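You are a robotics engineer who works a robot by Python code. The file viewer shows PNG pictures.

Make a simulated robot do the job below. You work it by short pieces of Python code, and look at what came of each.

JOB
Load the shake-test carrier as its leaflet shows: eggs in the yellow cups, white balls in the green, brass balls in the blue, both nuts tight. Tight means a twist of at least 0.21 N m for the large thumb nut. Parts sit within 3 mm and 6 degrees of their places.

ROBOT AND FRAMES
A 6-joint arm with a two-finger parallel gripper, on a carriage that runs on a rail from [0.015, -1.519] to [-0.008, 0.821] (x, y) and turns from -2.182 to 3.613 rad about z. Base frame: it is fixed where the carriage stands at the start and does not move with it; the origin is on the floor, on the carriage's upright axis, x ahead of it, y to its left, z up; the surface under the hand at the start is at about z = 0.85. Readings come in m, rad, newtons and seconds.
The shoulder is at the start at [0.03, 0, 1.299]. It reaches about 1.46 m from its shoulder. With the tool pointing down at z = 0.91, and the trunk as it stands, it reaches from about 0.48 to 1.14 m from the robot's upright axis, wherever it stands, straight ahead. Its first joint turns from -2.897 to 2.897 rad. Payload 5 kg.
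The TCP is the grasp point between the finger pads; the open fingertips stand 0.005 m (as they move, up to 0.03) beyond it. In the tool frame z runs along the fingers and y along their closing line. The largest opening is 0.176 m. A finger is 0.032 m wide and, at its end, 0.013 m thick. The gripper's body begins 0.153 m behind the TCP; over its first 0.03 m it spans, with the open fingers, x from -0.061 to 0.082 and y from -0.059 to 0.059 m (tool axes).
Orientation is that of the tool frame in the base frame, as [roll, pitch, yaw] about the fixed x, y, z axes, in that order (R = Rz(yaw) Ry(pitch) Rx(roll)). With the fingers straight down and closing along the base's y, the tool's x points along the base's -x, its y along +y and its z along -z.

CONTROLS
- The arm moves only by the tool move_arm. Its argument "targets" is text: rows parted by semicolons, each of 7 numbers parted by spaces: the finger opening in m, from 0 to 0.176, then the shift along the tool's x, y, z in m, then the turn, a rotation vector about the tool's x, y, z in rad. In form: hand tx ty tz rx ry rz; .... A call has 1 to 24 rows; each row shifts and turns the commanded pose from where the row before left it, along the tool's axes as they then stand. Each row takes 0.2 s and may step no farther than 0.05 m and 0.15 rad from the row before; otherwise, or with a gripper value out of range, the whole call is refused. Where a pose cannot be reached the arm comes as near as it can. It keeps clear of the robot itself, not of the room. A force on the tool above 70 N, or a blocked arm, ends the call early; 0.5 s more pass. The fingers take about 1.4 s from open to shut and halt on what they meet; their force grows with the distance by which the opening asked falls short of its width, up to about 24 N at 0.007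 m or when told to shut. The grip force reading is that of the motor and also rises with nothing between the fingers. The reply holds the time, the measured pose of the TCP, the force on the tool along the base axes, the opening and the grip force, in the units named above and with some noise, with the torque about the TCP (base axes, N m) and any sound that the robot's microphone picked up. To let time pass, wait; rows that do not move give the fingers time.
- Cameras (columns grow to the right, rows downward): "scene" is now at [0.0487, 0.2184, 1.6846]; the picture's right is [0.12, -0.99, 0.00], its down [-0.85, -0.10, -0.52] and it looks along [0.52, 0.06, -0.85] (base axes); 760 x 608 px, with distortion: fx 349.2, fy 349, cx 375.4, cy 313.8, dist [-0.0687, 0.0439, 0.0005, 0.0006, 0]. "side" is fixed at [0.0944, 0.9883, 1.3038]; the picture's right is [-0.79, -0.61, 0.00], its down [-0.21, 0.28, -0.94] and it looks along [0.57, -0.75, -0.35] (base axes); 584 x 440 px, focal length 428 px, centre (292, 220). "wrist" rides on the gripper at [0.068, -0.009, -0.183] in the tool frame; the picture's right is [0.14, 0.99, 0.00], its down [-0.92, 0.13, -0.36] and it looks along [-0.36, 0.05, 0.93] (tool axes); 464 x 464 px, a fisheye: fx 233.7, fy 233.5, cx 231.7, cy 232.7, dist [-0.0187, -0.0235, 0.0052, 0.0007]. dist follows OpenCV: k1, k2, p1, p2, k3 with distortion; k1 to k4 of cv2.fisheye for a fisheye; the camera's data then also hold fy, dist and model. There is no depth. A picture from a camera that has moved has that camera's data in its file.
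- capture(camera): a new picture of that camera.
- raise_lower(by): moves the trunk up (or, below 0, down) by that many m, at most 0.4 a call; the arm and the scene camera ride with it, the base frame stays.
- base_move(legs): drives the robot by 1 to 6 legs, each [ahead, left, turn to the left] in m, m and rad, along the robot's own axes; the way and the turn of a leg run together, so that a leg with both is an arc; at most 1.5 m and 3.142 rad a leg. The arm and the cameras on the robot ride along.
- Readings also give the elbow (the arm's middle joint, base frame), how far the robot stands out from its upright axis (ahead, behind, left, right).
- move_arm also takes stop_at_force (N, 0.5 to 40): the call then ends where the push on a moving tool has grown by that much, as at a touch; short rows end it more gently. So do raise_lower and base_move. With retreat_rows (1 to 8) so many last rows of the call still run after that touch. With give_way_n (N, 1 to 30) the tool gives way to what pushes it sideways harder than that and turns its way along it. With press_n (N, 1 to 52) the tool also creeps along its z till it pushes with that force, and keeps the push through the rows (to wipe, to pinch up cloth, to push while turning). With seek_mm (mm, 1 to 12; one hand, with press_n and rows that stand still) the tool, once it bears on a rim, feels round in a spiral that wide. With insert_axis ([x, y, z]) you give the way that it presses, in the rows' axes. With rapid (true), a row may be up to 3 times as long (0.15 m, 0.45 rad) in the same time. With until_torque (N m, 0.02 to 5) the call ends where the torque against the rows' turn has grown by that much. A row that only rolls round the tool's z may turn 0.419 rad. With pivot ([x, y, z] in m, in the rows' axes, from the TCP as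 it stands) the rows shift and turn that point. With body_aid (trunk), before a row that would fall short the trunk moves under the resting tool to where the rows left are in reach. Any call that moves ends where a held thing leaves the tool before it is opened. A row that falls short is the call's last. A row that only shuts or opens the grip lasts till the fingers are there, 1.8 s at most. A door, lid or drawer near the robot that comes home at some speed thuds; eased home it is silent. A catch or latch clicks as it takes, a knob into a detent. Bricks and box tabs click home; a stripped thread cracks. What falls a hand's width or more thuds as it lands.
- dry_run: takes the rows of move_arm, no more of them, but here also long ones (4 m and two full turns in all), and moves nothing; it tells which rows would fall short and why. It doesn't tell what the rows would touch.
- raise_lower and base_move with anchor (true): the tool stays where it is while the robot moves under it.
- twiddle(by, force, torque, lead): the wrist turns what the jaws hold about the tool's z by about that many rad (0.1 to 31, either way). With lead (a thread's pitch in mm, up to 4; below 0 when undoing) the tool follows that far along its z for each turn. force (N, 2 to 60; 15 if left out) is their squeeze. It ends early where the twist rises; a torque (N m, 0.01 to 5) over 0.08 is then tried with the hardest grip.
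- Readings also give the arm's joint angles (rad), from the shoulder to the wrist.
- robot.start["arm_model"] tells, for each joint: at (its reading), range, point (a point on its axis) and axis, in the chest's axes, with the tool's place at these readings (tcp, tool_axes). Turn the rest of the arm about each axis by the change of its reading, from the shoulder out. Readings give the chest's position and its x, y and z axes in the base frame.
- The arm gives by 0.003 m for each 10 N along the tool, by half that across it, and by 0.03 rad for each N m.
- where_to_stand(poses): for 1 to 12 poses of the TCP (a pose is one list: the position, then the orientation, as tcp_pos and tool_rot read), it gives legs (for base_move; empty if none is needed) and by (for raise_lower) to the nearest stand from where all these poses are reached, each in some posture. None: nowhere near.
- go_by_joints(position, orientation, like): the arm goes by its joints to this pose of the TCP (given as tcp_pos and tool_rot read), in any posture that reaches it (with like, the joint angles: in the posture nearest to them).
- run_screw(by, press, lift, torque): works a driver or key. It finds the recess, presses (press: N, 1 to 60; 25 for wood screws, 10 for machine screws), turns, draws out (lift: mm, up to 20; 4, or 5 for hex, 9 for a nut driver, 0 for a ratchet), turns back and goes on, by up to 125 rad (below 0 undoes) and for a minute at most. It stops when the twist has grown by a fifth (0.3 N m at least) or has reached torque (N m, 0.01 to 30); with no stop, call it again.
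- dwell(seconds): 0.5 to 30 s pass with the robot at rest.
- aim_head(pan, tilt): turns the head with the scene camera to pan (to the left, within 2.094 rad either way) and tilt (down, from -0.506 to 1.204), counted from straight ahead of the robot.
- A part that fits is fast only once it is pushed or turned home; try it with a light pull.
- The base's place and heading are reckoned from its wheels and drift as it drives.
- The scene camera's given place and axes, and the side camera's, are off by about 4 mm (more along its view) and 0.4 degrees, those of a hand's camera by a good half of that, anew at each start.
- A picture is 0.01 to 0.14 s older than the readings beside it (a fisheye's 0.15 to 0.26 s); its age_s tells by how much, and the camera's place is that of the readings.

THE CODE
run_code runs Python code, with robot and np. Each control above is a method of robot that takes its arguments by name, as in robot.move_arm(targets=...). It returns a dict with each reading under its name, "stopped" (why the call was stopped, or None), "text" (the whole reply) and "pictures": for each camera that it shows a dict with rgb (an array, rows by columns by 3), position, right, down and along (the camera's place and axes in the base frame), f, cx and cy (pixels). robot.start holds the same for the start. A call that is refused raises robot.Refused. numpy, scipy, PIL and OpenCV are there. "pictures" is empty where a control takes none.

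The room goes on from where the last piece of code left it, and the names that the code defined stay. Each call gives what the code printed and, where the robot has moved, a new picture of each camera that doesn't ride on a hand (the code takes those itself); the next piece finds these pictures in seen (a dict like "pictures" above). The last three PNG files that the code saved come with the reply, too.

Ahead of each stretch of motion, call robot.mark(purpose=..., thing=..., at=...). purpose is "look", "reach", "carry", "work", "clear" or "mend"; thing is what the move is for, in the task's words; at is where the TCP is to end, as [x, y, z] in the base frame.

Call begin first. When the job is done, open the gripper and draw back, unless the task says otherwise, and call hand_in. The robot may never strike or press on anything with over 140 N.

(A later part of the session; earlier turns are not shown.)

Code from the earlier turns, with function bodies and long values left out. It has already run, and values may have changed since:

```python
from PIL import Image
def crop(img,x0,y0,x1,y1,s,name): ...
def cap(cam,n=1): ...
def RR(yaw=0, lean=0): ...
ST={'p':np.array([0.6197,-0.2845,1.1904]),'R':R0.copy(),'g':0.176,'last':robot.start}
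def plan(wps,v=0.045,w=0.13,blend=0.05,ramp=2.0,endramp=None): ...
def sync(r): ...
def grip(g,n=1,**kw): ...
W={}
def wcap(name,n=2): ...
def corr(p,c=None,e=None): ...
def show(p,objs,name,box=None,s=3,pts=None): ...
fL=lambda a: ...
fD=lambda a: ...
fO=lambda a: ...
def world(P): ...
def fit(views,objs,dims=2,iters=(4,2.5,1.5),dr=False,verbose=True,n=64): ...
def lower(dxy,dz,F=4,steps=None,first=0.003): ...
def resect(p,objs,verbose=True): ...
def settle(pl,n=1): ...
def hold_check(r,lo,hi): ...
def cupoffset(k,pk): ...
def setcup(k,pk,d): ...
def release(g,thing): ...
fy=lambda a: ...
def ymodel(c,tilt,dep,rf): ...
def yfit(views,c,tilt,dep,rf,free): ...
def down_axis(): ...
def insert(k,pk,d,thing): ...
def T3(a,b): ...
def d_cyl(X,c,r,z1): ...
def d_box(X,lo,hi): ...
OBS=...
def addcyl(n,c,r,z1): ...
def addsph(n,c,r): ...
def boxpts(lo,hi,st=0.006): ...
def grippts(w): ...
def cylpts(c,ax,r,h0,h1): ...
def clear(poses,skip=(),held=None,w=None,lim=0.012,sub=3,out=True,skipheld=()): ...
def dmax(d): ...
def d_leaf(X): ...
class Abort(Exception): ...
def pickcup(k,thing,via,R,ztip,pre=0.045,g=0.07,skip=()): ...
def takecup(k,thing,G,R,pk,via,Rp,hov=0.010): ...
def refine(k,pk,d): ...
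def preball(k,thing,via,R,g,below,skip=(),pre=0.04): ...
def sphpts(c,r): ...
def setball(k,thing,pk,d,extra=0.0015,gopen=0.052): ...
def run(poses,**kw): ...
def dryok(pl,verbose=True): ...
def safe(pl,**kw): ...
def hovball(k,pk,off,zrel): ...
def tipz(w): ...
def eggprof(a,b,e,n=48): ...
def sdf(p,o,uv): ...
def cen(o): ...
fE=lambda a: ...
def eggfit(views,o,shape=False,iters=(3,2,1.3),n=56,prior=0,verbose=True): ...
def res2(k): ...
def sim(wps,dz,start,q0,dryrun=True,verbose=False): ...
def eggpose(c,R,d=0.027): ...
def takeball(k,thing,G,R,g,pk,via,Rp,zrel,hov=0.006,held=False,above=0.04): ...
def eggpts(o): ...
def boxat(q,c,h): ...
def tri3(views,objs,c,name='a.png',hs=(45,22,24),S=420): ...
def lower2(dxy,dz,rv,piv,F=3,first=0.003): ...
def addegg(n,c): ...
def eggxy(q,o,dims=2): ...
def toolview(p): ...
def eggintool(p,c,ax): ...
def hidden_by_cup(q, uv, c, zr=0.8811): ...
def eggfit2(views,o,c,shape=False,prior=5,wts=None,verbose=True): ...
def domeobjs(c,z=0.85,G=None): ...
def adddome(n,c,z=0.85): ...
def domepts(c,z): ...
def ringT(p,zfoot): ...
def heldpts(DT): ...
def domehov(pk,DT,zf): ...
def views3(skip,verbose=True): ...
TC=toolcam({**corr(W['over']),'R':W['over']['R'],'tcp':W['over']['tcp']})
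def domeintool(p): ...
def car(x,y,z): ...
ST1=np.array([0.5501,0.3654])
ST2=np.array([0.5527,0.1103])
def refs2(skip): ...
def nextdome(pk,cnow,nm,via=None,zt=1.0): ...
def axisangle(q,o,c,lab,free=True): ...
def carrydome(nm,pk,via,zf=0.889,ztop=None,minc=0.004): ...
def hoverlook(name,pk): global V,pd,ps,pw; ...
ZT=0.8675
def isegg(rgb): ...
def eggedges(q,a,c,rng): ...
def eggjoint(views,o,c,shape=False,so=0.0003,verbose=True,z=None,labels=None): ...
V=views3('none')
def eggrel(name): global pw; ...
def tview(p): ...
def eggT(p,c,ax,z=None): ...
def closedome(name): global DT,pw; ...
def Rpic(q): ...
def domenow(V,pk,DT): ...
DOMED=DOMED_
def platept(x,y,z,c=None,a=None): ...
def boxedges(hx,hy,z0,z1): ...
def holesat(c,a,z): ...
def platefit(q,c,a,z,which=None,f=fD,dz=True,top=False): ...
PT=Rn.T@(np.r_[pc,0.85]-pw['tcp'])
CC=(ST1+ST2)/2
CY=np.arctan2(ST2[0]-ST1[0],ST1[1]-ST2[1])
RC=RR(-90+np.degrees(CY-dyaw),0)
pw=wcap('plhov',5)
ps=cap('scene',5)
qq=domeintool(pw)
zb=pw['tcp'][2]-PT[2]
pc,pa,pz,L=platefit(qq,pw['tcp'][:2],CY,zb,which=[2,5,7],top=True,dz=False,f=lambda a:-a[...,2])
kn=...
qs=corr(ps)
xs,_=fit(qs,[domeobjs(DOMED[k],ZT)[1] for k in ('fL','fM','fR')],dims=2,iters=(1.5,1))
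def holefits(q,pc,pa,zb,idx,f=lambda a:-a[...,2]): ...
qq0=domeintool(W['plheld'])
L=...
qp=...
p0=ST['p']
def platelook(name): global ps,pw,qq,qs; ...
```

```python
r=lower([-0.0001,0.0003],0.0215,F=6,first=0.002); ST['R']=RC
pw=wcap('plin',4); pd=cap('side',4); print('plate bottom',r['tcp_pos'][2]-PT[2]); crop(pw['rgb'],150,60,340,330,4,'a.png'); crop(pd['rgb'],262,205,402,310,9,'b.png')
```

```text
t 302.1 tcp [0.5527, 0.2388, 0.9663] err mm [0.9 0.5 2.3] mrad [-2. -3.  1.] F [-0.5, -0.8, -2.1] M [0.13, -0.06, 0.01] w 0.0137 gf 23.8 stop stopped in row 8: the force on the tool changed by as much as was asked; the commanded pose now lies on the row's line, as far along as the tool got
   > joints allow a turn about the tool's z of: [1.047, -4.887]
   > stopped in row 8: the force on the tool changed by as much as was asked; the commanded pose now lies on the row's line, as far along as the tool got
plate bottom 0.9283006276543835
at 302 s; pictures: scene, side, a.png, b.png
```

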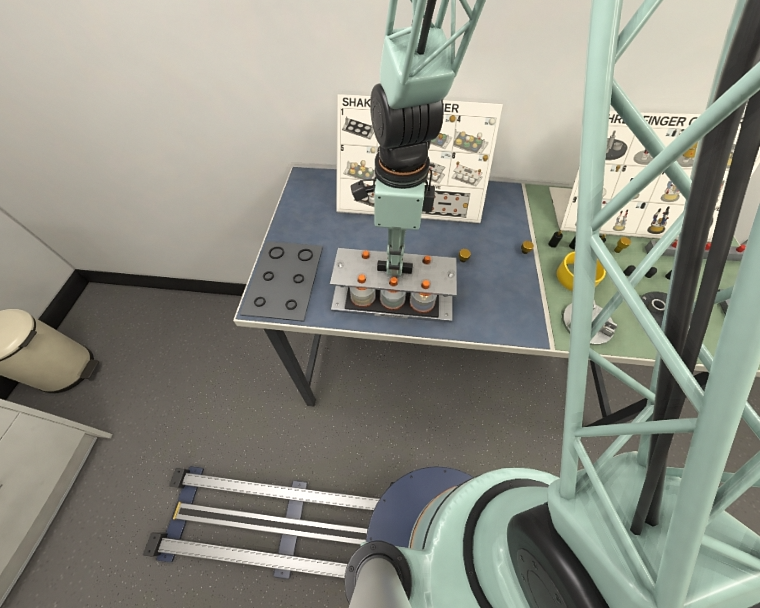

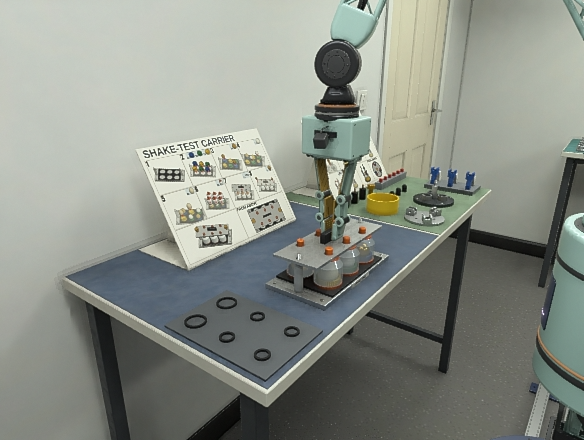

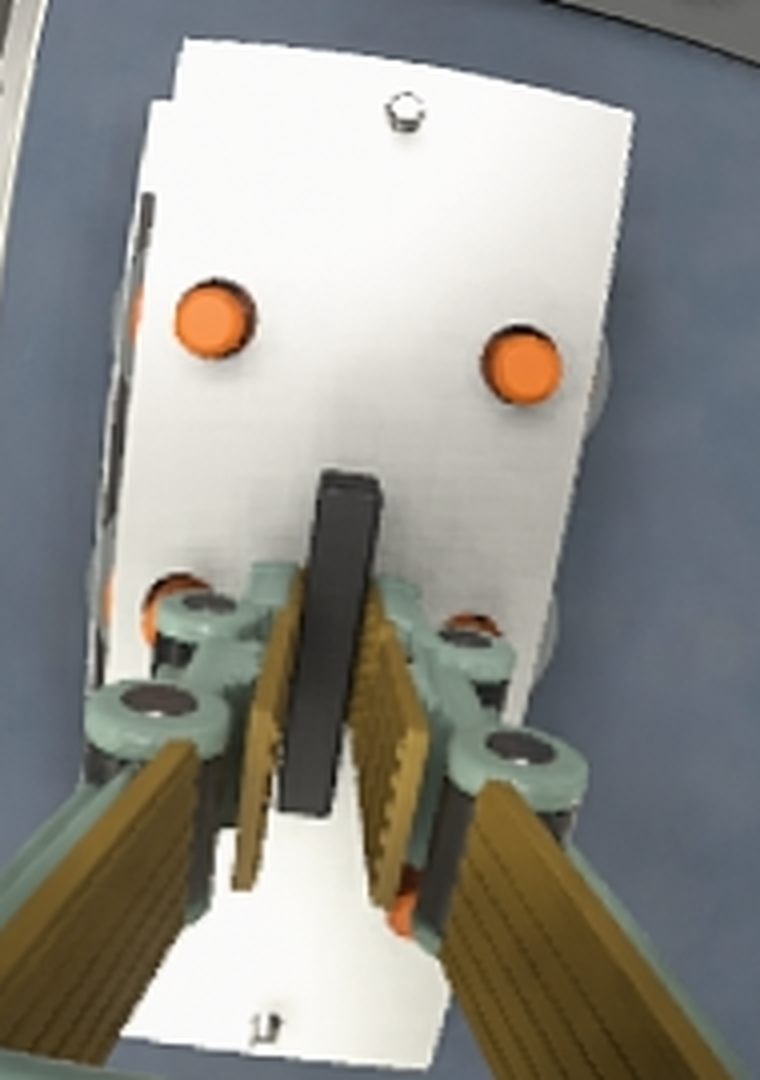

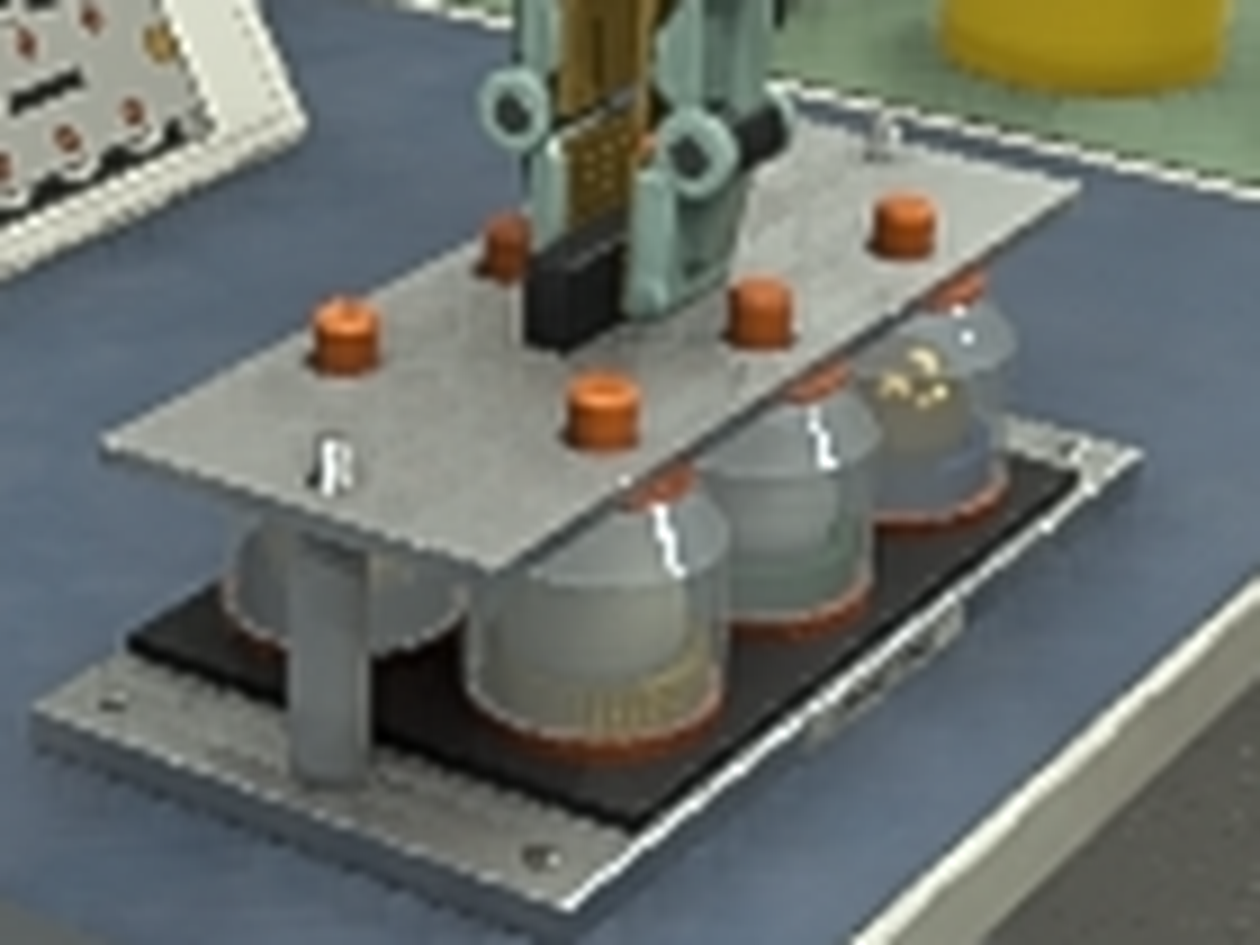

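```python
sv=dict(DOMED); PLATE_ON_TABLE=True
DOMED={}; qa=resect(W['d6pre'],refs2('none'),False)
DOMED={'bL':sv['bL']}; qb=resect(W['d2held'],refs2('none'),False)
DOMED=sv; PLATE_ON_TABLE=False
qc=corr(W['d5pre']); qd_=corr(W['d4pre']); qe_=corr(W['d4held'])
qsd=corr(pd); qsd['position']=qsd['position']-np.array([0.001,-0.0015,0]); qsc=corr(cap('scene',5)); qsc['position']=qsc['position']-np.array([0.0005,0,0])
NUT={'nut1':np.array([0.6765,0.063]),'nut2':np.array([0.7274,-0.1062])}
fN=lambda a:(a[...,0]+a[...,1])/2-a[...,2]
ims=[]
for nm,c in NUT.items():
    o=dict(t='cyl',c=c,z0=0.861,z1=0.874,r=0.0138,f=fN)
    VV=[qa,qb,qsc,qsd] if nm=='nut1' else [qb,qc,qsc,qsd]
    x,L=fit(VV,o,dims=3,dr=True,iters=(3,2,1.2)); print(nm,L[0]); NUT[nm]=L[0]['c']
    sh=dict(t='cyl',c=L[0]['c'],z0=0.85,z1=0.862,r=0.0075)
    ims.append(np.hstack([show(q,[L[0],sh],None,boxat(q,np.r_[c,0.865],h),320/(2*h))[:320,:320] for q,h in zip(VV,(20,20,10,10))]))
Image.fromarray(np.vstack(ims)).save('a.png')
crop(W['d1pre']['rgb'],385,100,464,170,10,'b.png')
```

```text
fit mm [ 2.31 -0.8  -1.18  0.67] n 151 inl 122 med -0.04 mad 0.25
nut1 {'t': 'cyl', 'c': array([0.6788, 0.0622]), 'z0': np.float64(0.8598235155027155), 'z1': np.float64(0.8728235155027155), 'r': np.float64(0.014473227277074542), 'f': <function <lambda> at 0x7fa02e2b94e0>}
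  fit mm [ 2.01 -2.47 -0.14  0.21] n 149 inl 127 med -0.01 mad 0.32
nut2 {'t': 'cyl', 'c': array([ 0.7294, -0.1087]), 'z0': np.float64(0.8608599187698862), 'z1': np.float64(0.8738599187698862), 'r': np.float64(0.014006498768875554), 'f': <function <lambda> at 0x7fa02e2b94e0>}
at 302 s; pictures: a.png, b.png
```

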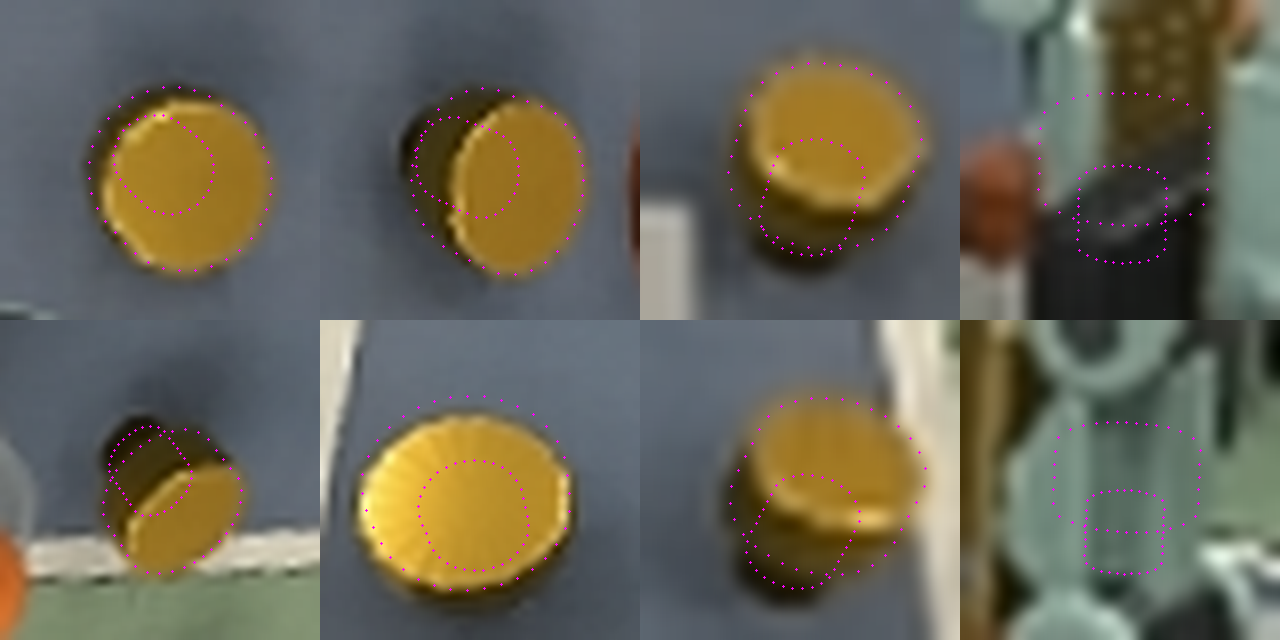

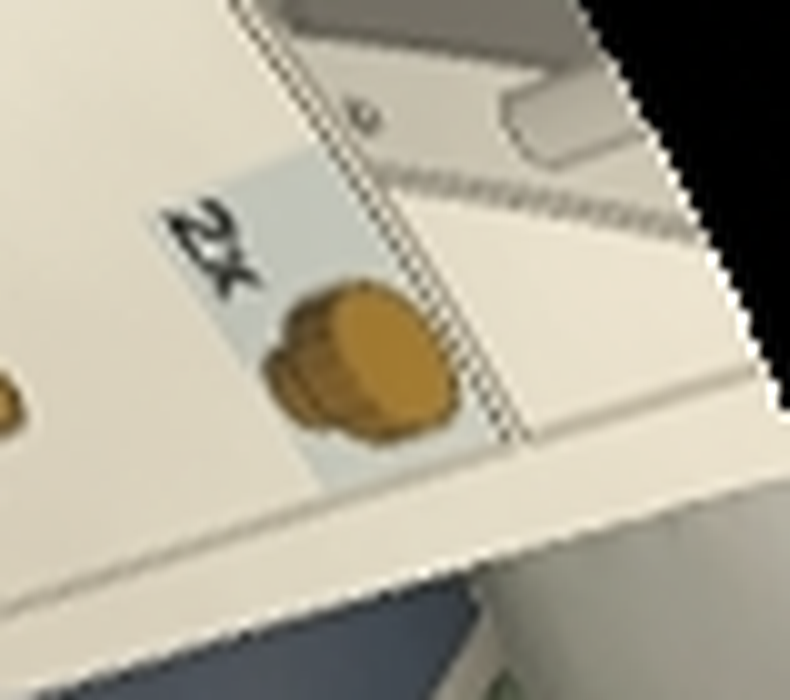

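```python
NUT['nut1']=np.array([0.6785,0.0625]); NUT['nut2']=np.array([0.7290,-0.1082])
for nm in NUT: addcyl(nm,NUT[nm],0.0143,0.8745)
def d_box2(X,c,h):
    Y=X-np.array(c); ca,sa=np.cos(CY),np.sin(CY); Y=np.c_[ca*Y[:,0]+sa*Y[:,1],-sa*Y[:,0]+ca*Y[:,1],Y[:,2]]; D=np.abs(Y)-np.array(h)
    return np.linalg.norm(np.maximum(D,0),axis=1)+np.minimum(D.max(1),0)
OBS['plate']=lambda X:d_box2(X,np.r_[CC,0.9285],[0.054,0.143,0.0022]); OBS['handle']=lambda X:d_box2(X,np.r_[CC,0.942],[0.007,0.039,0.0115])
p0=ST['p']; RN=RR(20,0); ZN=0.8935; n1=NUT['nut1']
sv=ST['g']; ST['g']=0.020
pl=plan([(np.r_[p0[:2],1.01],RC,0.020),(np.r_[n1+[-0.03,0.04],1.0],RR(-5),0.042),(np.r_[n1,0.96],RN),(np.r_[n1,ZN],RN)],blend=0.03,endramp=4); ST['g']=sv
pl=settle(pl,2); safe(pl,minc=0.002)
release(0.020,'top plate')
robot.mark(purpose='reach',thing='thumb nut',at=list(pl[-1][0]))
r=run(pl); pw=wcap('n1pre',4)
def nutT(p,ztop,name='a.png'):
    q=domeintool(p); o=dict(t='cyl',c=p['tcp'][:2],z0=ztop,z1=ztop,r=0.0136,f=fN)
    x,L=fit(q,o,dims=2,dr=True,iters=(4,2.5,1.3),verbose=False); o2=dict(o); o2['z0']=ztop-0.011; o2['r']=0.014; o2['f']=None; o2['c']=L[0]['c']
    x2,L2=fit(q,o2,dims=2,iters=(2,1.3),verbose=False)
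    T=p['R'].T@(np.r_[L[0]['c'],ztop]-p['tcp']); T2=p['R'].T@(np.r_[L2[0]['c'],ztop]-p['tcp']); print('  nut top in tool mm',(T*1e3).round(2),'r %.2f'%(L[0]['r']*1e3),'by silhouette',(T2*1e3).round(2))
    show(q,L,name,(192,180,272,260),9); return T
NT=nutT(pw,0.8735)
ps=cap('scene',5); pd=cap('side',5); crop(pd['rgb'],262,195,402,310,9,'b.png')
```

```text
rows 22 max joint step 0.15 min [-0.43  0.46  0.    2.09 -0.    0.35 -0.25] max [-0.1   0.69  0.    2.24 -0.    0.5   1.99]
clear mm: {'handle': (np.float64(1.6), 0), 'dome_bM': (np.float64(4.0), 0), 'dome_fM': (np.float64(5.6), 0), 'nut1': (np.float64(6.7), 18), 'plate': (np.float64(10.4), 0), 'table': (np.float64(10.8), 19)}
Traceback (most recent call last):
  File "code147", line 10, in <module>
    pl=settle(pl,2); safe(pl,minc=0.002)
                     ~~~~^^^^^^^^^^^^^^^
  File "code63", line 17, in safe
    _safe(pl,**kw)
    ~~~~~^^^^^^^^^
  File "code49", line 5, in safe
    if bad or min(v[0] for k,v in res.items() if not k.startswith('held>'))<-0.001: raise Abort(str(bad))
                                                                                    ^^^^^^^^^^^^^^^^^^^^^
Abort: {'handle': (np.float64(0.0016120049916689963), 0)}
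at 302 s; pictures: none, as the robot has not moved
```

```python
safe(pl,minc=0.0015)
release(0.020,'top plate')
robot.mark(purpose='reach',thing='thumb nut',at=list(pl[-1][0]))
r=run(pl); pw=wcap('n1pre',4)
def nutT(p,ztop,name='a.png'):
    q=domeintool(p); o=dict(t='cyl',c=p['tcp'][:2],z0=ztop,z1=ztop,r=0.0136,f=fN)
    x,L=fit(q,o,dims=2,dr=True,iters=(4,2.5,1.3),verbose=False); o2=dict(o); o2['z0']=ztop-0.011; o2['r']=0.014; o2['f']=None; o2['c']=L[0]['c']
    x2,L2=fit(q,o2,dims=2,iters=(2,1.3),verbose=False)
    T=p['R'].T@(np.r_[L[0]['c'],ztop]-p['tcp']); T2=p['R'].T@(np.r_[L2[0]['c'],ztop]-p['tcp']); print('  nut top in tool mm',(T*1e3).round(2),'r %.2f'%(L[0]['r']*1e3),'by silhouette',(T2*1e3).round(2))
    show(q,L,name,(192,180,272,260),9); return T
NT=nutT(pw,0.8735)
ps=cap('scene',5); pd=cap('side',5); crop(pd['rgb'],262,195,402,310,9,'b.png'); crop(pw['rgb'],0,0,464,464,2,'c.png')
```

```text
rows 22 max joint step 0.15 min [-0.43  0.46  0.    2.09 -0.    0.35 -0.25] max [-0.1   0.69  0.    2.24 -0.    0.5   1.99]
clear mm: {'handle': (np.float64(1.6), 0), 'dome_bM': (np.float64(4.0), 0), 'dome_fM': (np.float64(5.6), 0), 'nut1': (np.float64(6.7), 18), 'plate': (np.float64(10.4), 0), 'table': (np.float64(10.8), 19)}
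t 303.1 tcp [0.5527, 0.2388, 0.9664] err mm [0.  0.  0.1] mrad [-1. -3.  1.] F [-0.2, 0.6, 0.0] M [-0.02, 0.03, 0.02] w 0.0197 gf 0.0 stop None
   > mean force: [-0.33, -0.4, -0.34]
   > joints allow a turn about the tool's z of: [1.047, -4.887]
t 307.6 tcp [0.6802, 0.062, 0.8933] err mm [ 1.7 -0.5 -0.2] mrad [-0.  2. -4.] F [0.4, 0.1, 0.4] M [0.01, 0.0, 0.0] w 0.0415 gf 0.1 stop None
   > mean force: [0.63, -0.08, -0.65]
   > joints allow a turn about the tool's z of: [3.142, -2.793]
  nut top in tool mm [ 0.97 -1.   19.8 ] r 14.73 by silhouette [-0.31 -0.89 19.8 ]
at 308 s; pictures: scene, side, a.png, b.png, c.png
```

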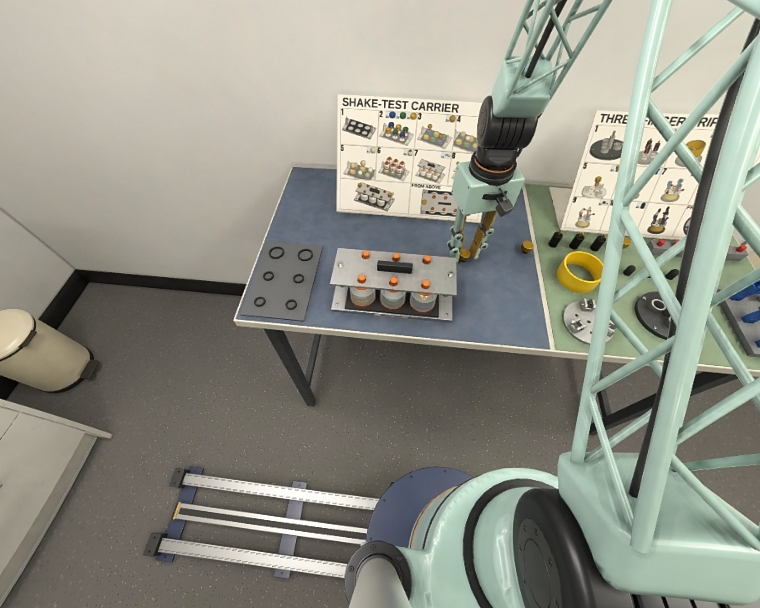

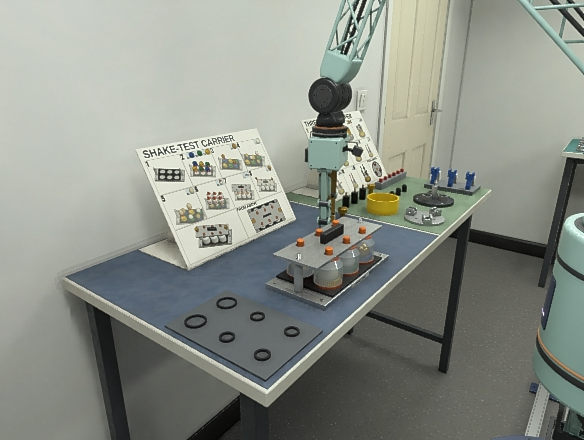

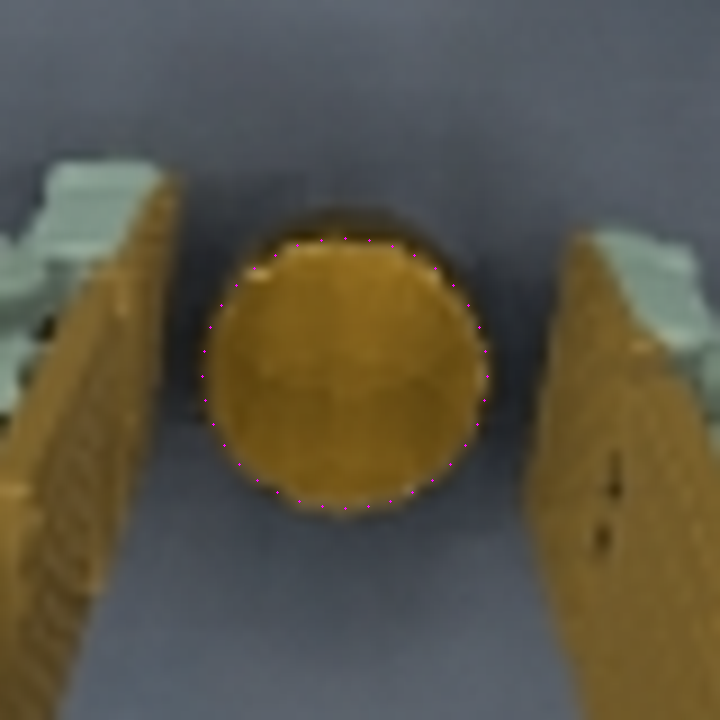

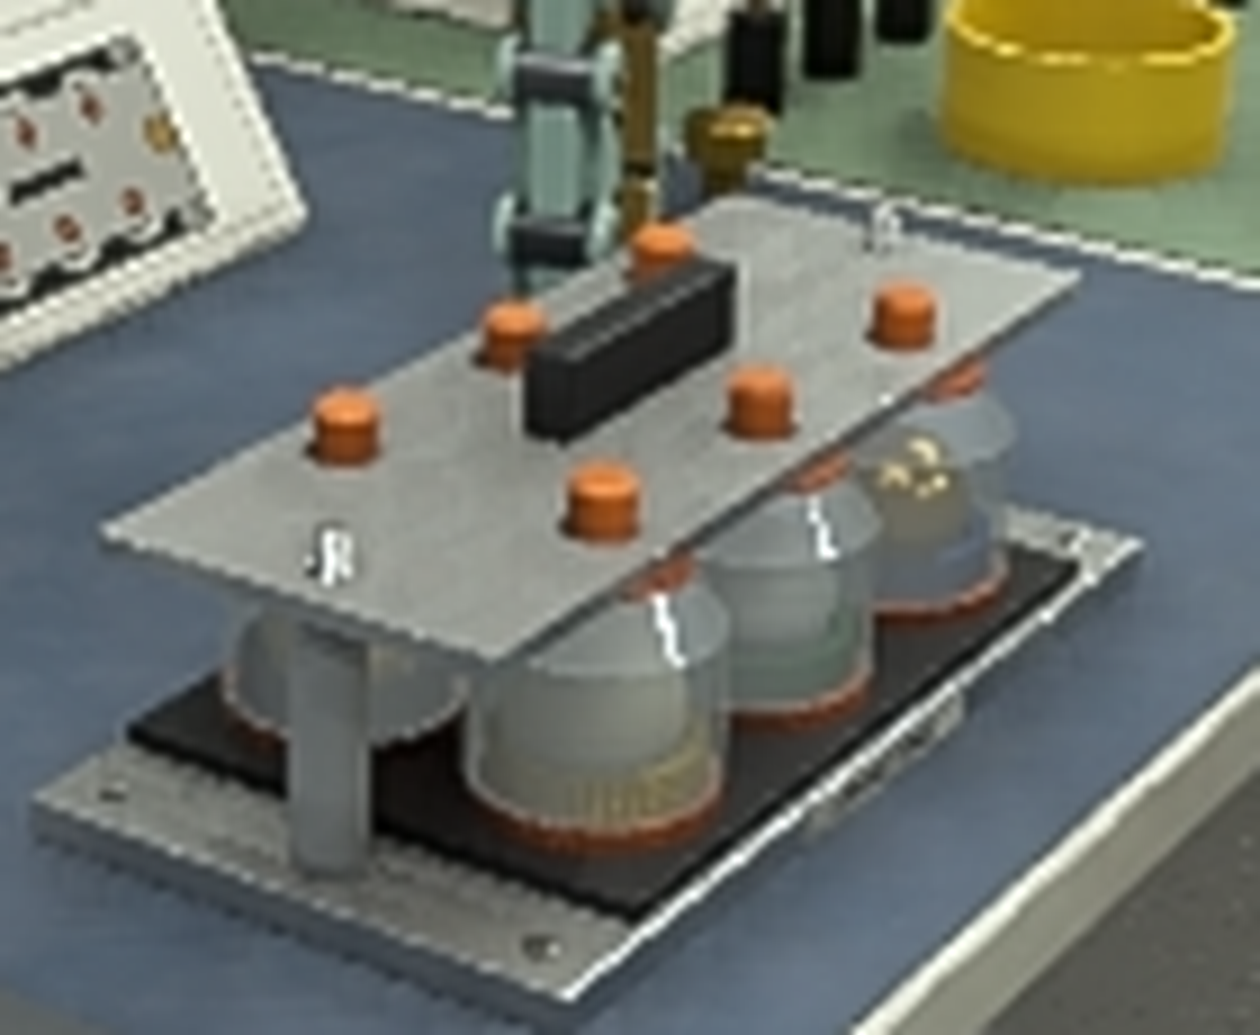

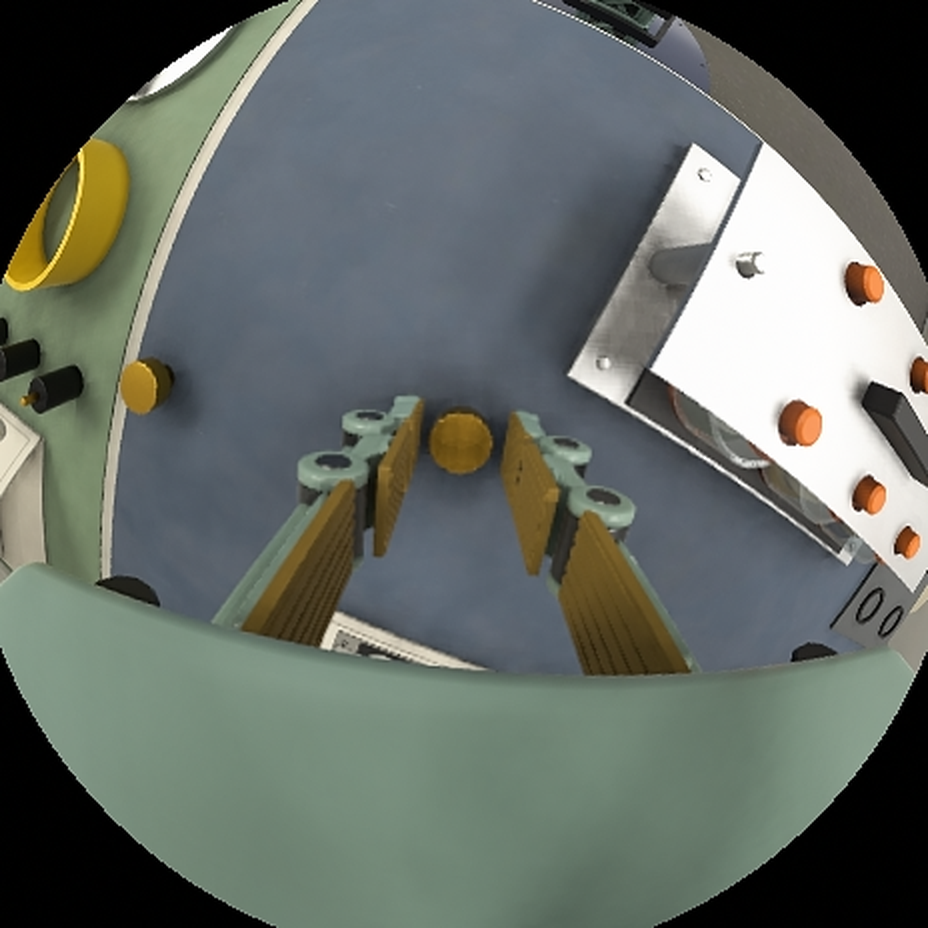

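```python
sh=RN@np.array([0.0008,-0.001,0])*0.7
run([(ST['p']+sh,RN,0.021)]); r=grip(0.021,2); hold_check(r,0.025,0.032)
pw=wcap('n1held',5); NT=nutT(pw,0.8735)
```

```text
t 308.3 tcp [0.6781, 0.061, 0.8944] err mm [-0.1 -0.7  0.9] mrad [-0.  2. -4.] F [0.1, 0.4, 0.6] M [-0.01, 0.01, 0.0] w 0.0296 gf 19.1 stop None
   > joints allow a turn about the tool's z of: [3.142, -2.793]
t 308.8 tcp [0.6781, 0.0611, 0.8944] err mm [-0.1 -0.6  0.9] mrad [-0.  2. -4.] F [0.3, -0.3, -0.2] M [-0.01, -0.02, -0.02] w 0.0296 gf 19.3 stop None
   > mean force: [-0.31, 0.31, 0.59]
   > joints allow a turn about the tool's z of: [3.142, -2.793]
held True
  nut top in tool mm [ 0.88  0.37 20.9 ] r 14.80 by silhouette [-0.51  0.51 20.9 ]
at 309 s; pictures: scene, side, a.png
```

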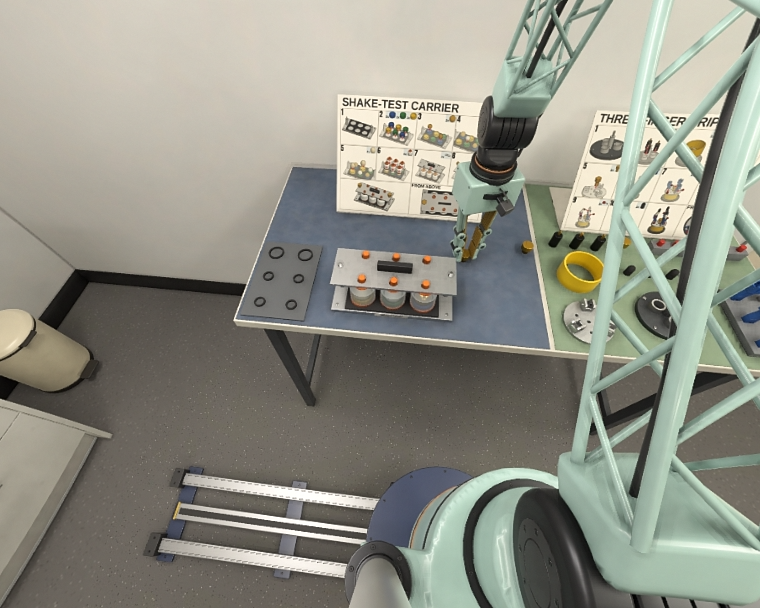

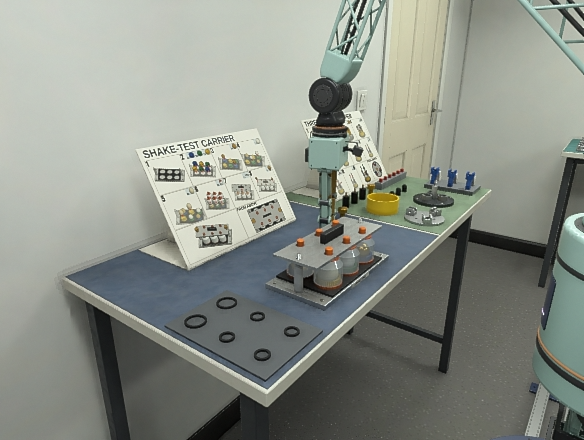

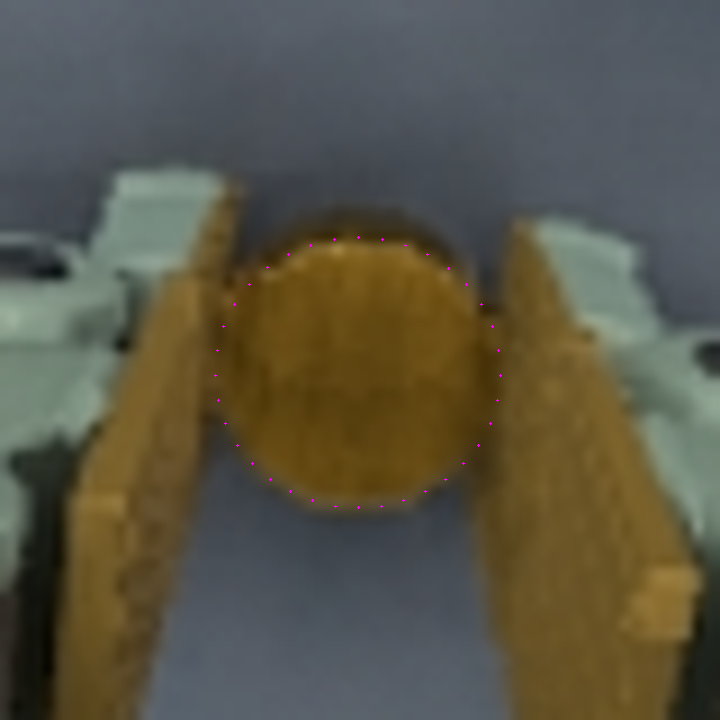

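```python
NF=np.array([0.0008,0.0002,pw['tcp'][2]-0.85]); print(NF)
def nutpts(NF):
    a=np.linspace(0,2*np.pi,20,endpoint=False); return np.vstack([np.c_[NF[0]+r_*np.cos(a),NF[1]+r_*np.sin(a),np.full(20,NF[2]-h)] for r_,h in ((0.009,0),(0.004,0),(0.009,0.011),(0.015,0.011),(0.015,0.024))])
OBS.pop('nut1'); RS_=RR(135,0); hov=np.r_[ST2,0.950]-RS_@NF; p0=ST['p']
wps=[(p0+[-0.012,0.004,0.075],RR(42)),(np.r_[hov[:2]+[0.05,-0.018],1.01],RR(95)),(np.r_[hov[:2],1.008],RS_),(hov,RS_)]
pl=settle(plan(wps,blend=0.03,endramp=4),2); safe(pl,held=nutpts(NF),w=0.03,minc=0.003); clear(pl,held=nutpts(NF),w=0.03,lim=0.025)
robot.mark(purpose='carry',thing='thumb nut',at=list(np.r_[ST2,0.94]-RS_@NF))
r=run(pl)
def knobs(): return [dict(t='cyl',c=DOMED[k],z0=0.931,z1=0.942,r=0.008,f=fO) for k in DOMED]
def nutlook(name,stud):
    global pw,ps,pd,V
    pw=wcap(name,4); ps=cap('scene',4); pd=cap('side',4); K=knobs()
    qw=resect(pw,K); qs=corr(ps); xs,_=fit(qs,K,dims=2); qs['position']=qs['position']-np.r_[xs,0]; qd=corr(pd); xd,_=fit(qd,K,dims=2); qd['position']=qd['position']-np.r_[xd,0]; V=[qw,qs,qd]
    c=qw['position']+Rpic(qw)@(NF-TC['position']); cj=pw['tcp']+pw['R']@NF; print('  nut foot by wrist: off mm',((c[:2]-stud)*1e3).round(1),'z %.4f'%c[2],' by joints',((cj[:2]-stud)*1e3).round(1),'z %.4f'%cj[2])
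    N=[dict(t='cyl',c=stud,z0=c[2]+0.012,z1=c[2]+0.0235,r=0.015,f=fN),dict(t='cyl',c=stud,z0=c[2],z1=c[2]+0.012,r=0.009,f=fN),dict(t='cyl',c=stud,z0=0.9305,z1=0.943,r=0.004)]
    tri3(V,N,np.r_[stud,0.95],hs=(45,16,20),S=500); crop(pw['rgb'],0,0,464,464,2,'b.png'); return c
c=nutlook('n1hov',ST2)
```

```text
[0.0008 0.0002 0.0444]
rows 21 max joint step 0.12 min [-0.21  0.42  0.    2.1  -0.    0.37 -2.15] max [-0.1   0.67  0.    2.32 -0.    0.47 -0.3 ]
clear mm: {'held>table': (np.float64(2.3), 0), 'held>studR': (np.float64(4.0), 18), 'table': (np.float64(14.7), 0)}
clear mm: {'held>table': (np.float64(2.3), 0), 'held>studR': (np.float64(4.0), 18), 'table': (np.float64(14.7), 0), 'studR': (np.float64(18.8), 18), 'held>plate': (np.float64(19.3), 18), 'held>studR_': (np.float64(23.5), 18), 'plate': (np.float64(24.6), 6)}
t 313.1 tcp [0.5517, 0.1117, 0.9945] err mm [-0.6  0.7  0.1] mrad [-3. -2. -4.] F [0.6, 0.1, -0.5] M [-0.02, -0.04, -0.03] w 0.0296 gf 19.0 stop None
   > mean force: [-0.1, 0.2, -1.14]
   > joints allow a turn about the tool's z of: [5.061, -0.873]
  fit mm [ 2.51 -0.07  1.14] n 213 inl 151 med -0.01 mad 0.47
  fit mm [ 0.61 -0.22] n 362 inl 273 med -0.25 mad 0.37
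  fit mm [ 2.18 -4.02] n 352 inl 283 med -0.14 mad 0.32
  nut foot by wrist: off mm [-2.3  1.3] z 0.9496  by joints [-0.5  0.6] z 0.9501
at 313 s; pictures: scene, side, a.png, b.png
```

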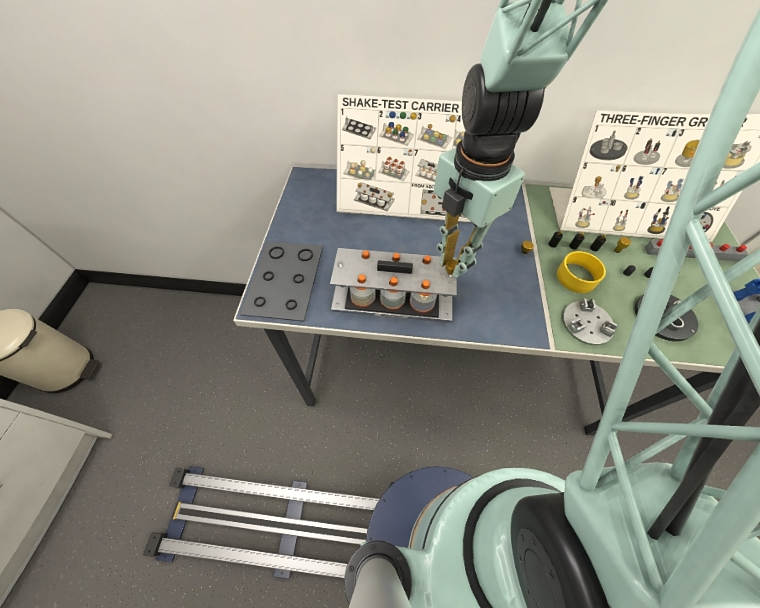

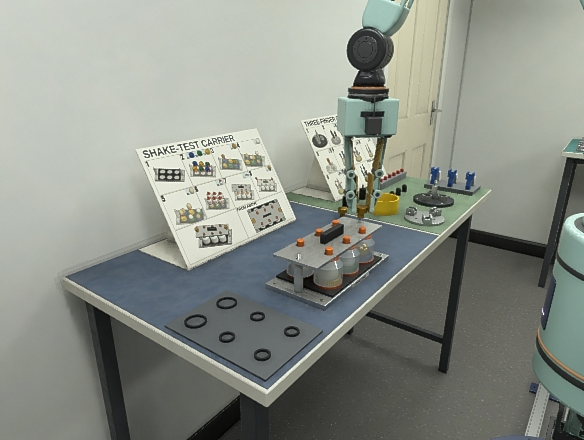

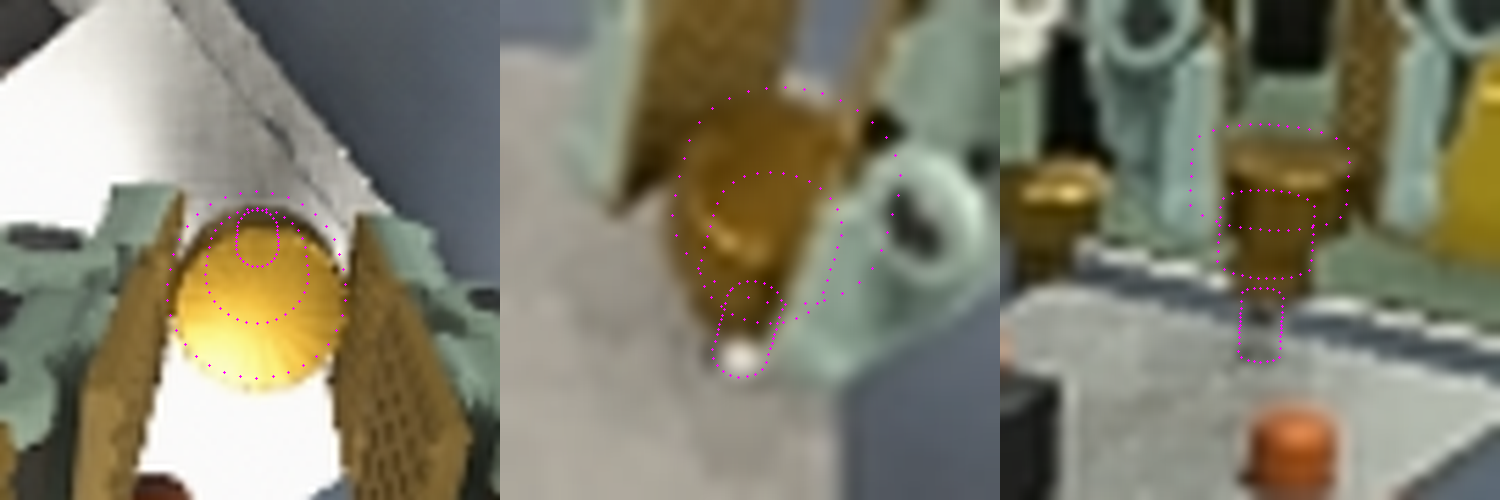

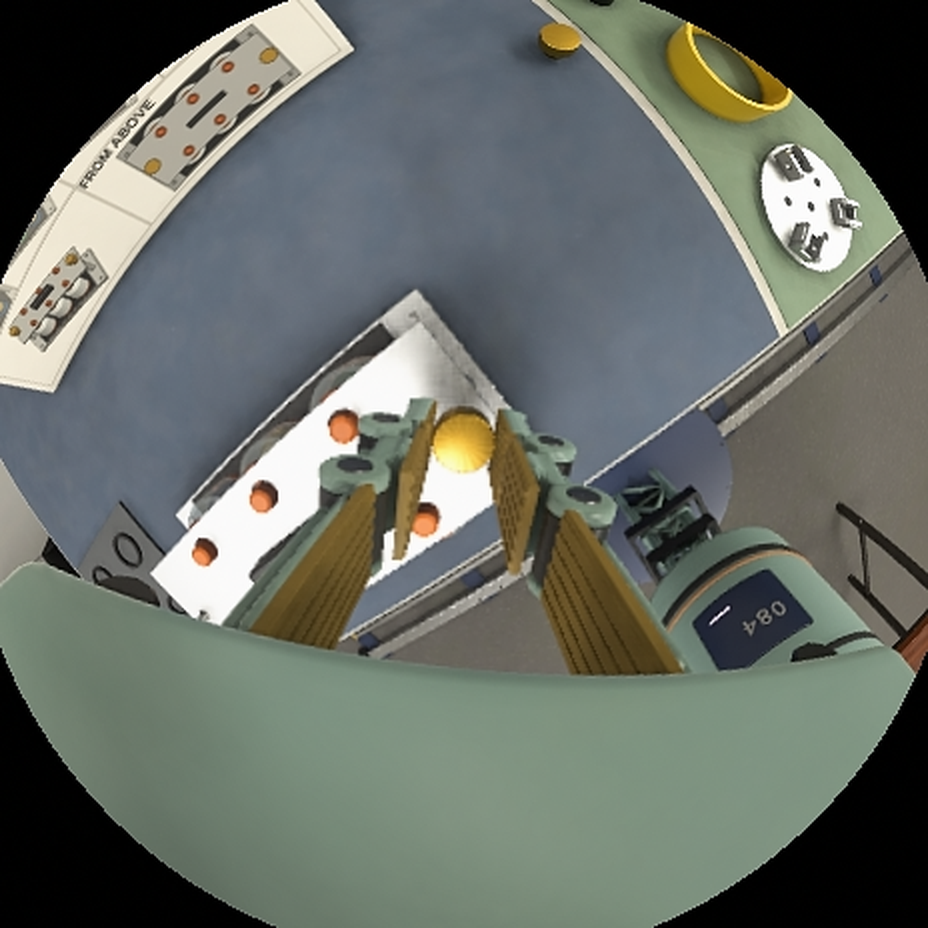

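```python
r=lower([0.0014,-0.0005],0.016,F=3,first=0.0015); ST['R']=RS_
c=nutlook('n1on',ST2)
```

```text
t 314.3 tcp [0.5533, 0.1101, 0.9899] err mm [-0.4 -0.4 11.5] mrad [-3. -2. -4.] F [0.5, -0.6, 0.0] M [0.0, -0.06, 0.0] w 0.0296 gf 19.1 stop stopped in row 3: the force on the tool changed by as much as was asked; the commanded pose now lies on the row's line, as far along as the tool got
   > joints allow a turn about the tool's z of: [5.061, -0.873]
   > stopped in row 3: the force on the tool changed by as much as was asked; the commanded pose now lies on the row's line, as far along as the tool got
  fit mm [2.03 1.17 0.76] n 227 inl 136 med -0.21 mad 0.63
  fit mm [ 0.49 -0.09] n 362 inl 279 med -0.25 mad 0.37
  fit mm [ 2.08 -3.92] n 352 inl 271 med -0.13 mad 0.31
  nut foot by wrist: off mm [-0.8  0.5] z 0.9448  by joints [ 1.1 -1. ] z 0.9455
at 314 s; pictures: scene, side, a.png, b.png
```

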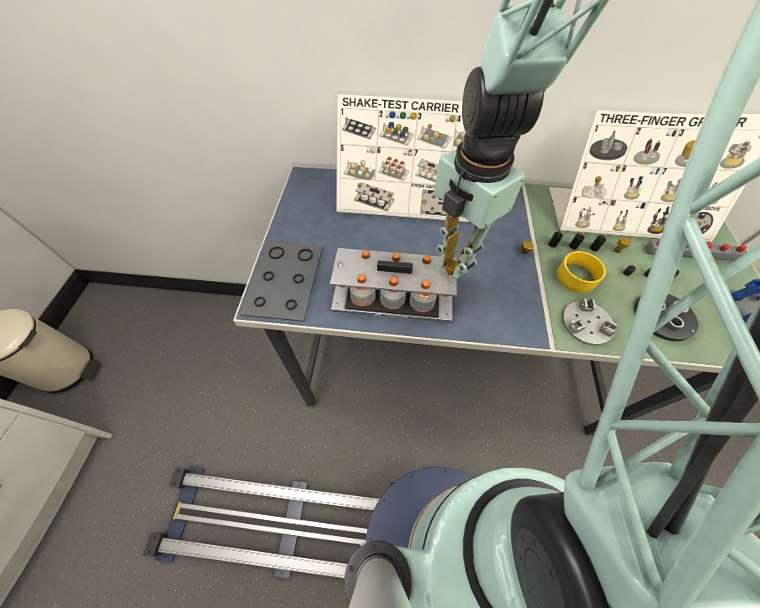

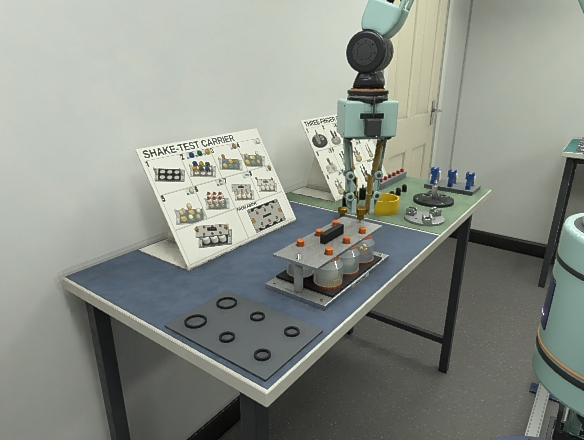

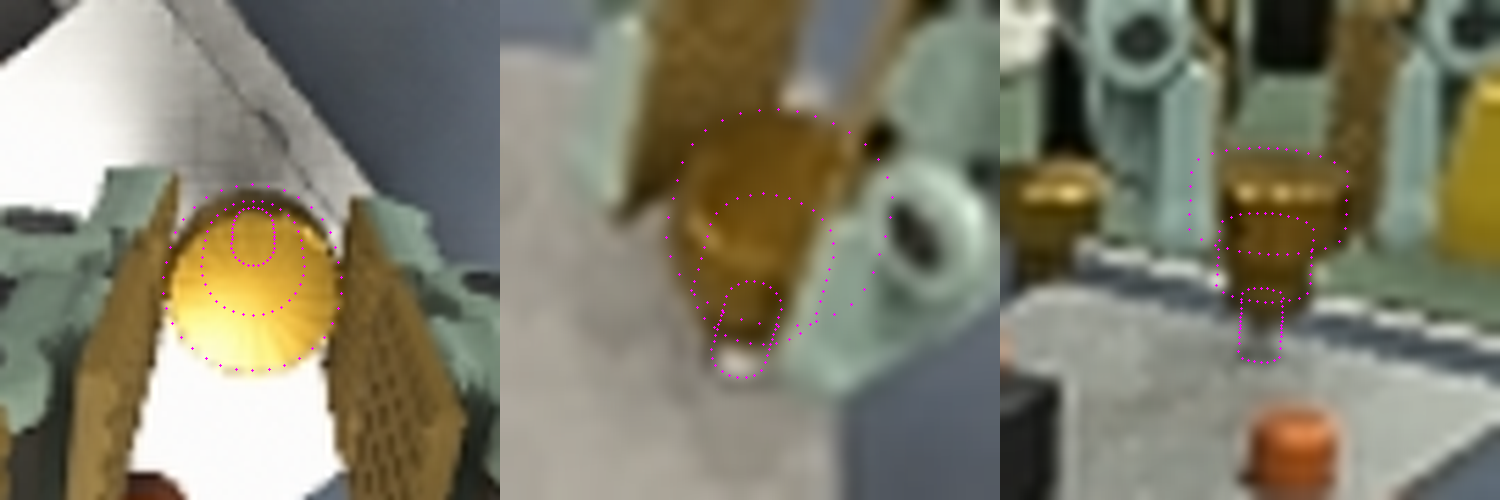

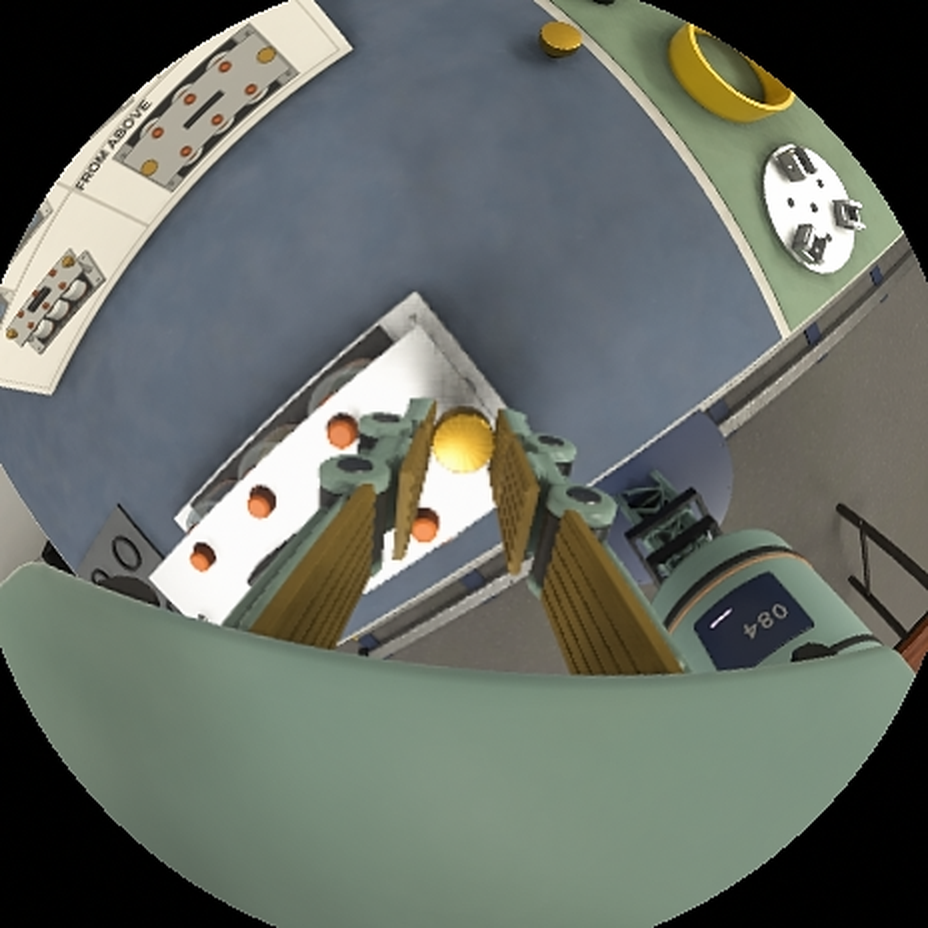

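```python
robot.mark(purpose='work',thing='thumb nut',at=list(ST['p']-[0,0,0.013]))
r=grip(ST['g'],2,press_n=6,seek_mm=2.5); sync(r); ST['R']=RS_
c=nutlook('n1seek',ST2)
```

```text
t 320.2 tcp [0.5538, 0.1099, 0.9846] err mm [ 0.5 -0.2 -5.3] mrad [-0.  7. -3.] F [-0.9, 0.4, -0.1] M [0.07, 0.09, -0.04] w 0.0296 gf 19.1 stop stopped in row 2: it sank and bears again, or is held from two sides; the commanded pose is now the measured one
   > mean force: [1.11, -1.18, 4.11]
   > joints allow a turn about the tool's z of: [5.061, -0.873]
   > the tool went since the first touch: [0.0003, -0.0002, -0.0002]
   > stopped in row 2: it sank and bears again, or is held from two sides; the commanded pose is now the measured one
  fit mm [2.47 0.1  1.28] n 229 inl 134 med -0.22 mad 0.56
  fit mm [ 0.58 -0.68] n 365 inl 278 med -0.26 mad 0.38
  fit mm [ 2.21 -4.05] n 353 inl 275 med -0.12 mad 0.28
  nut foot by wrist: off mm [-0.8  0.2] z 0.9390  by joints [ 1.2 -1.1] z 0.9402
at 320 s; pictures: scene, side, a.png, b.png
```

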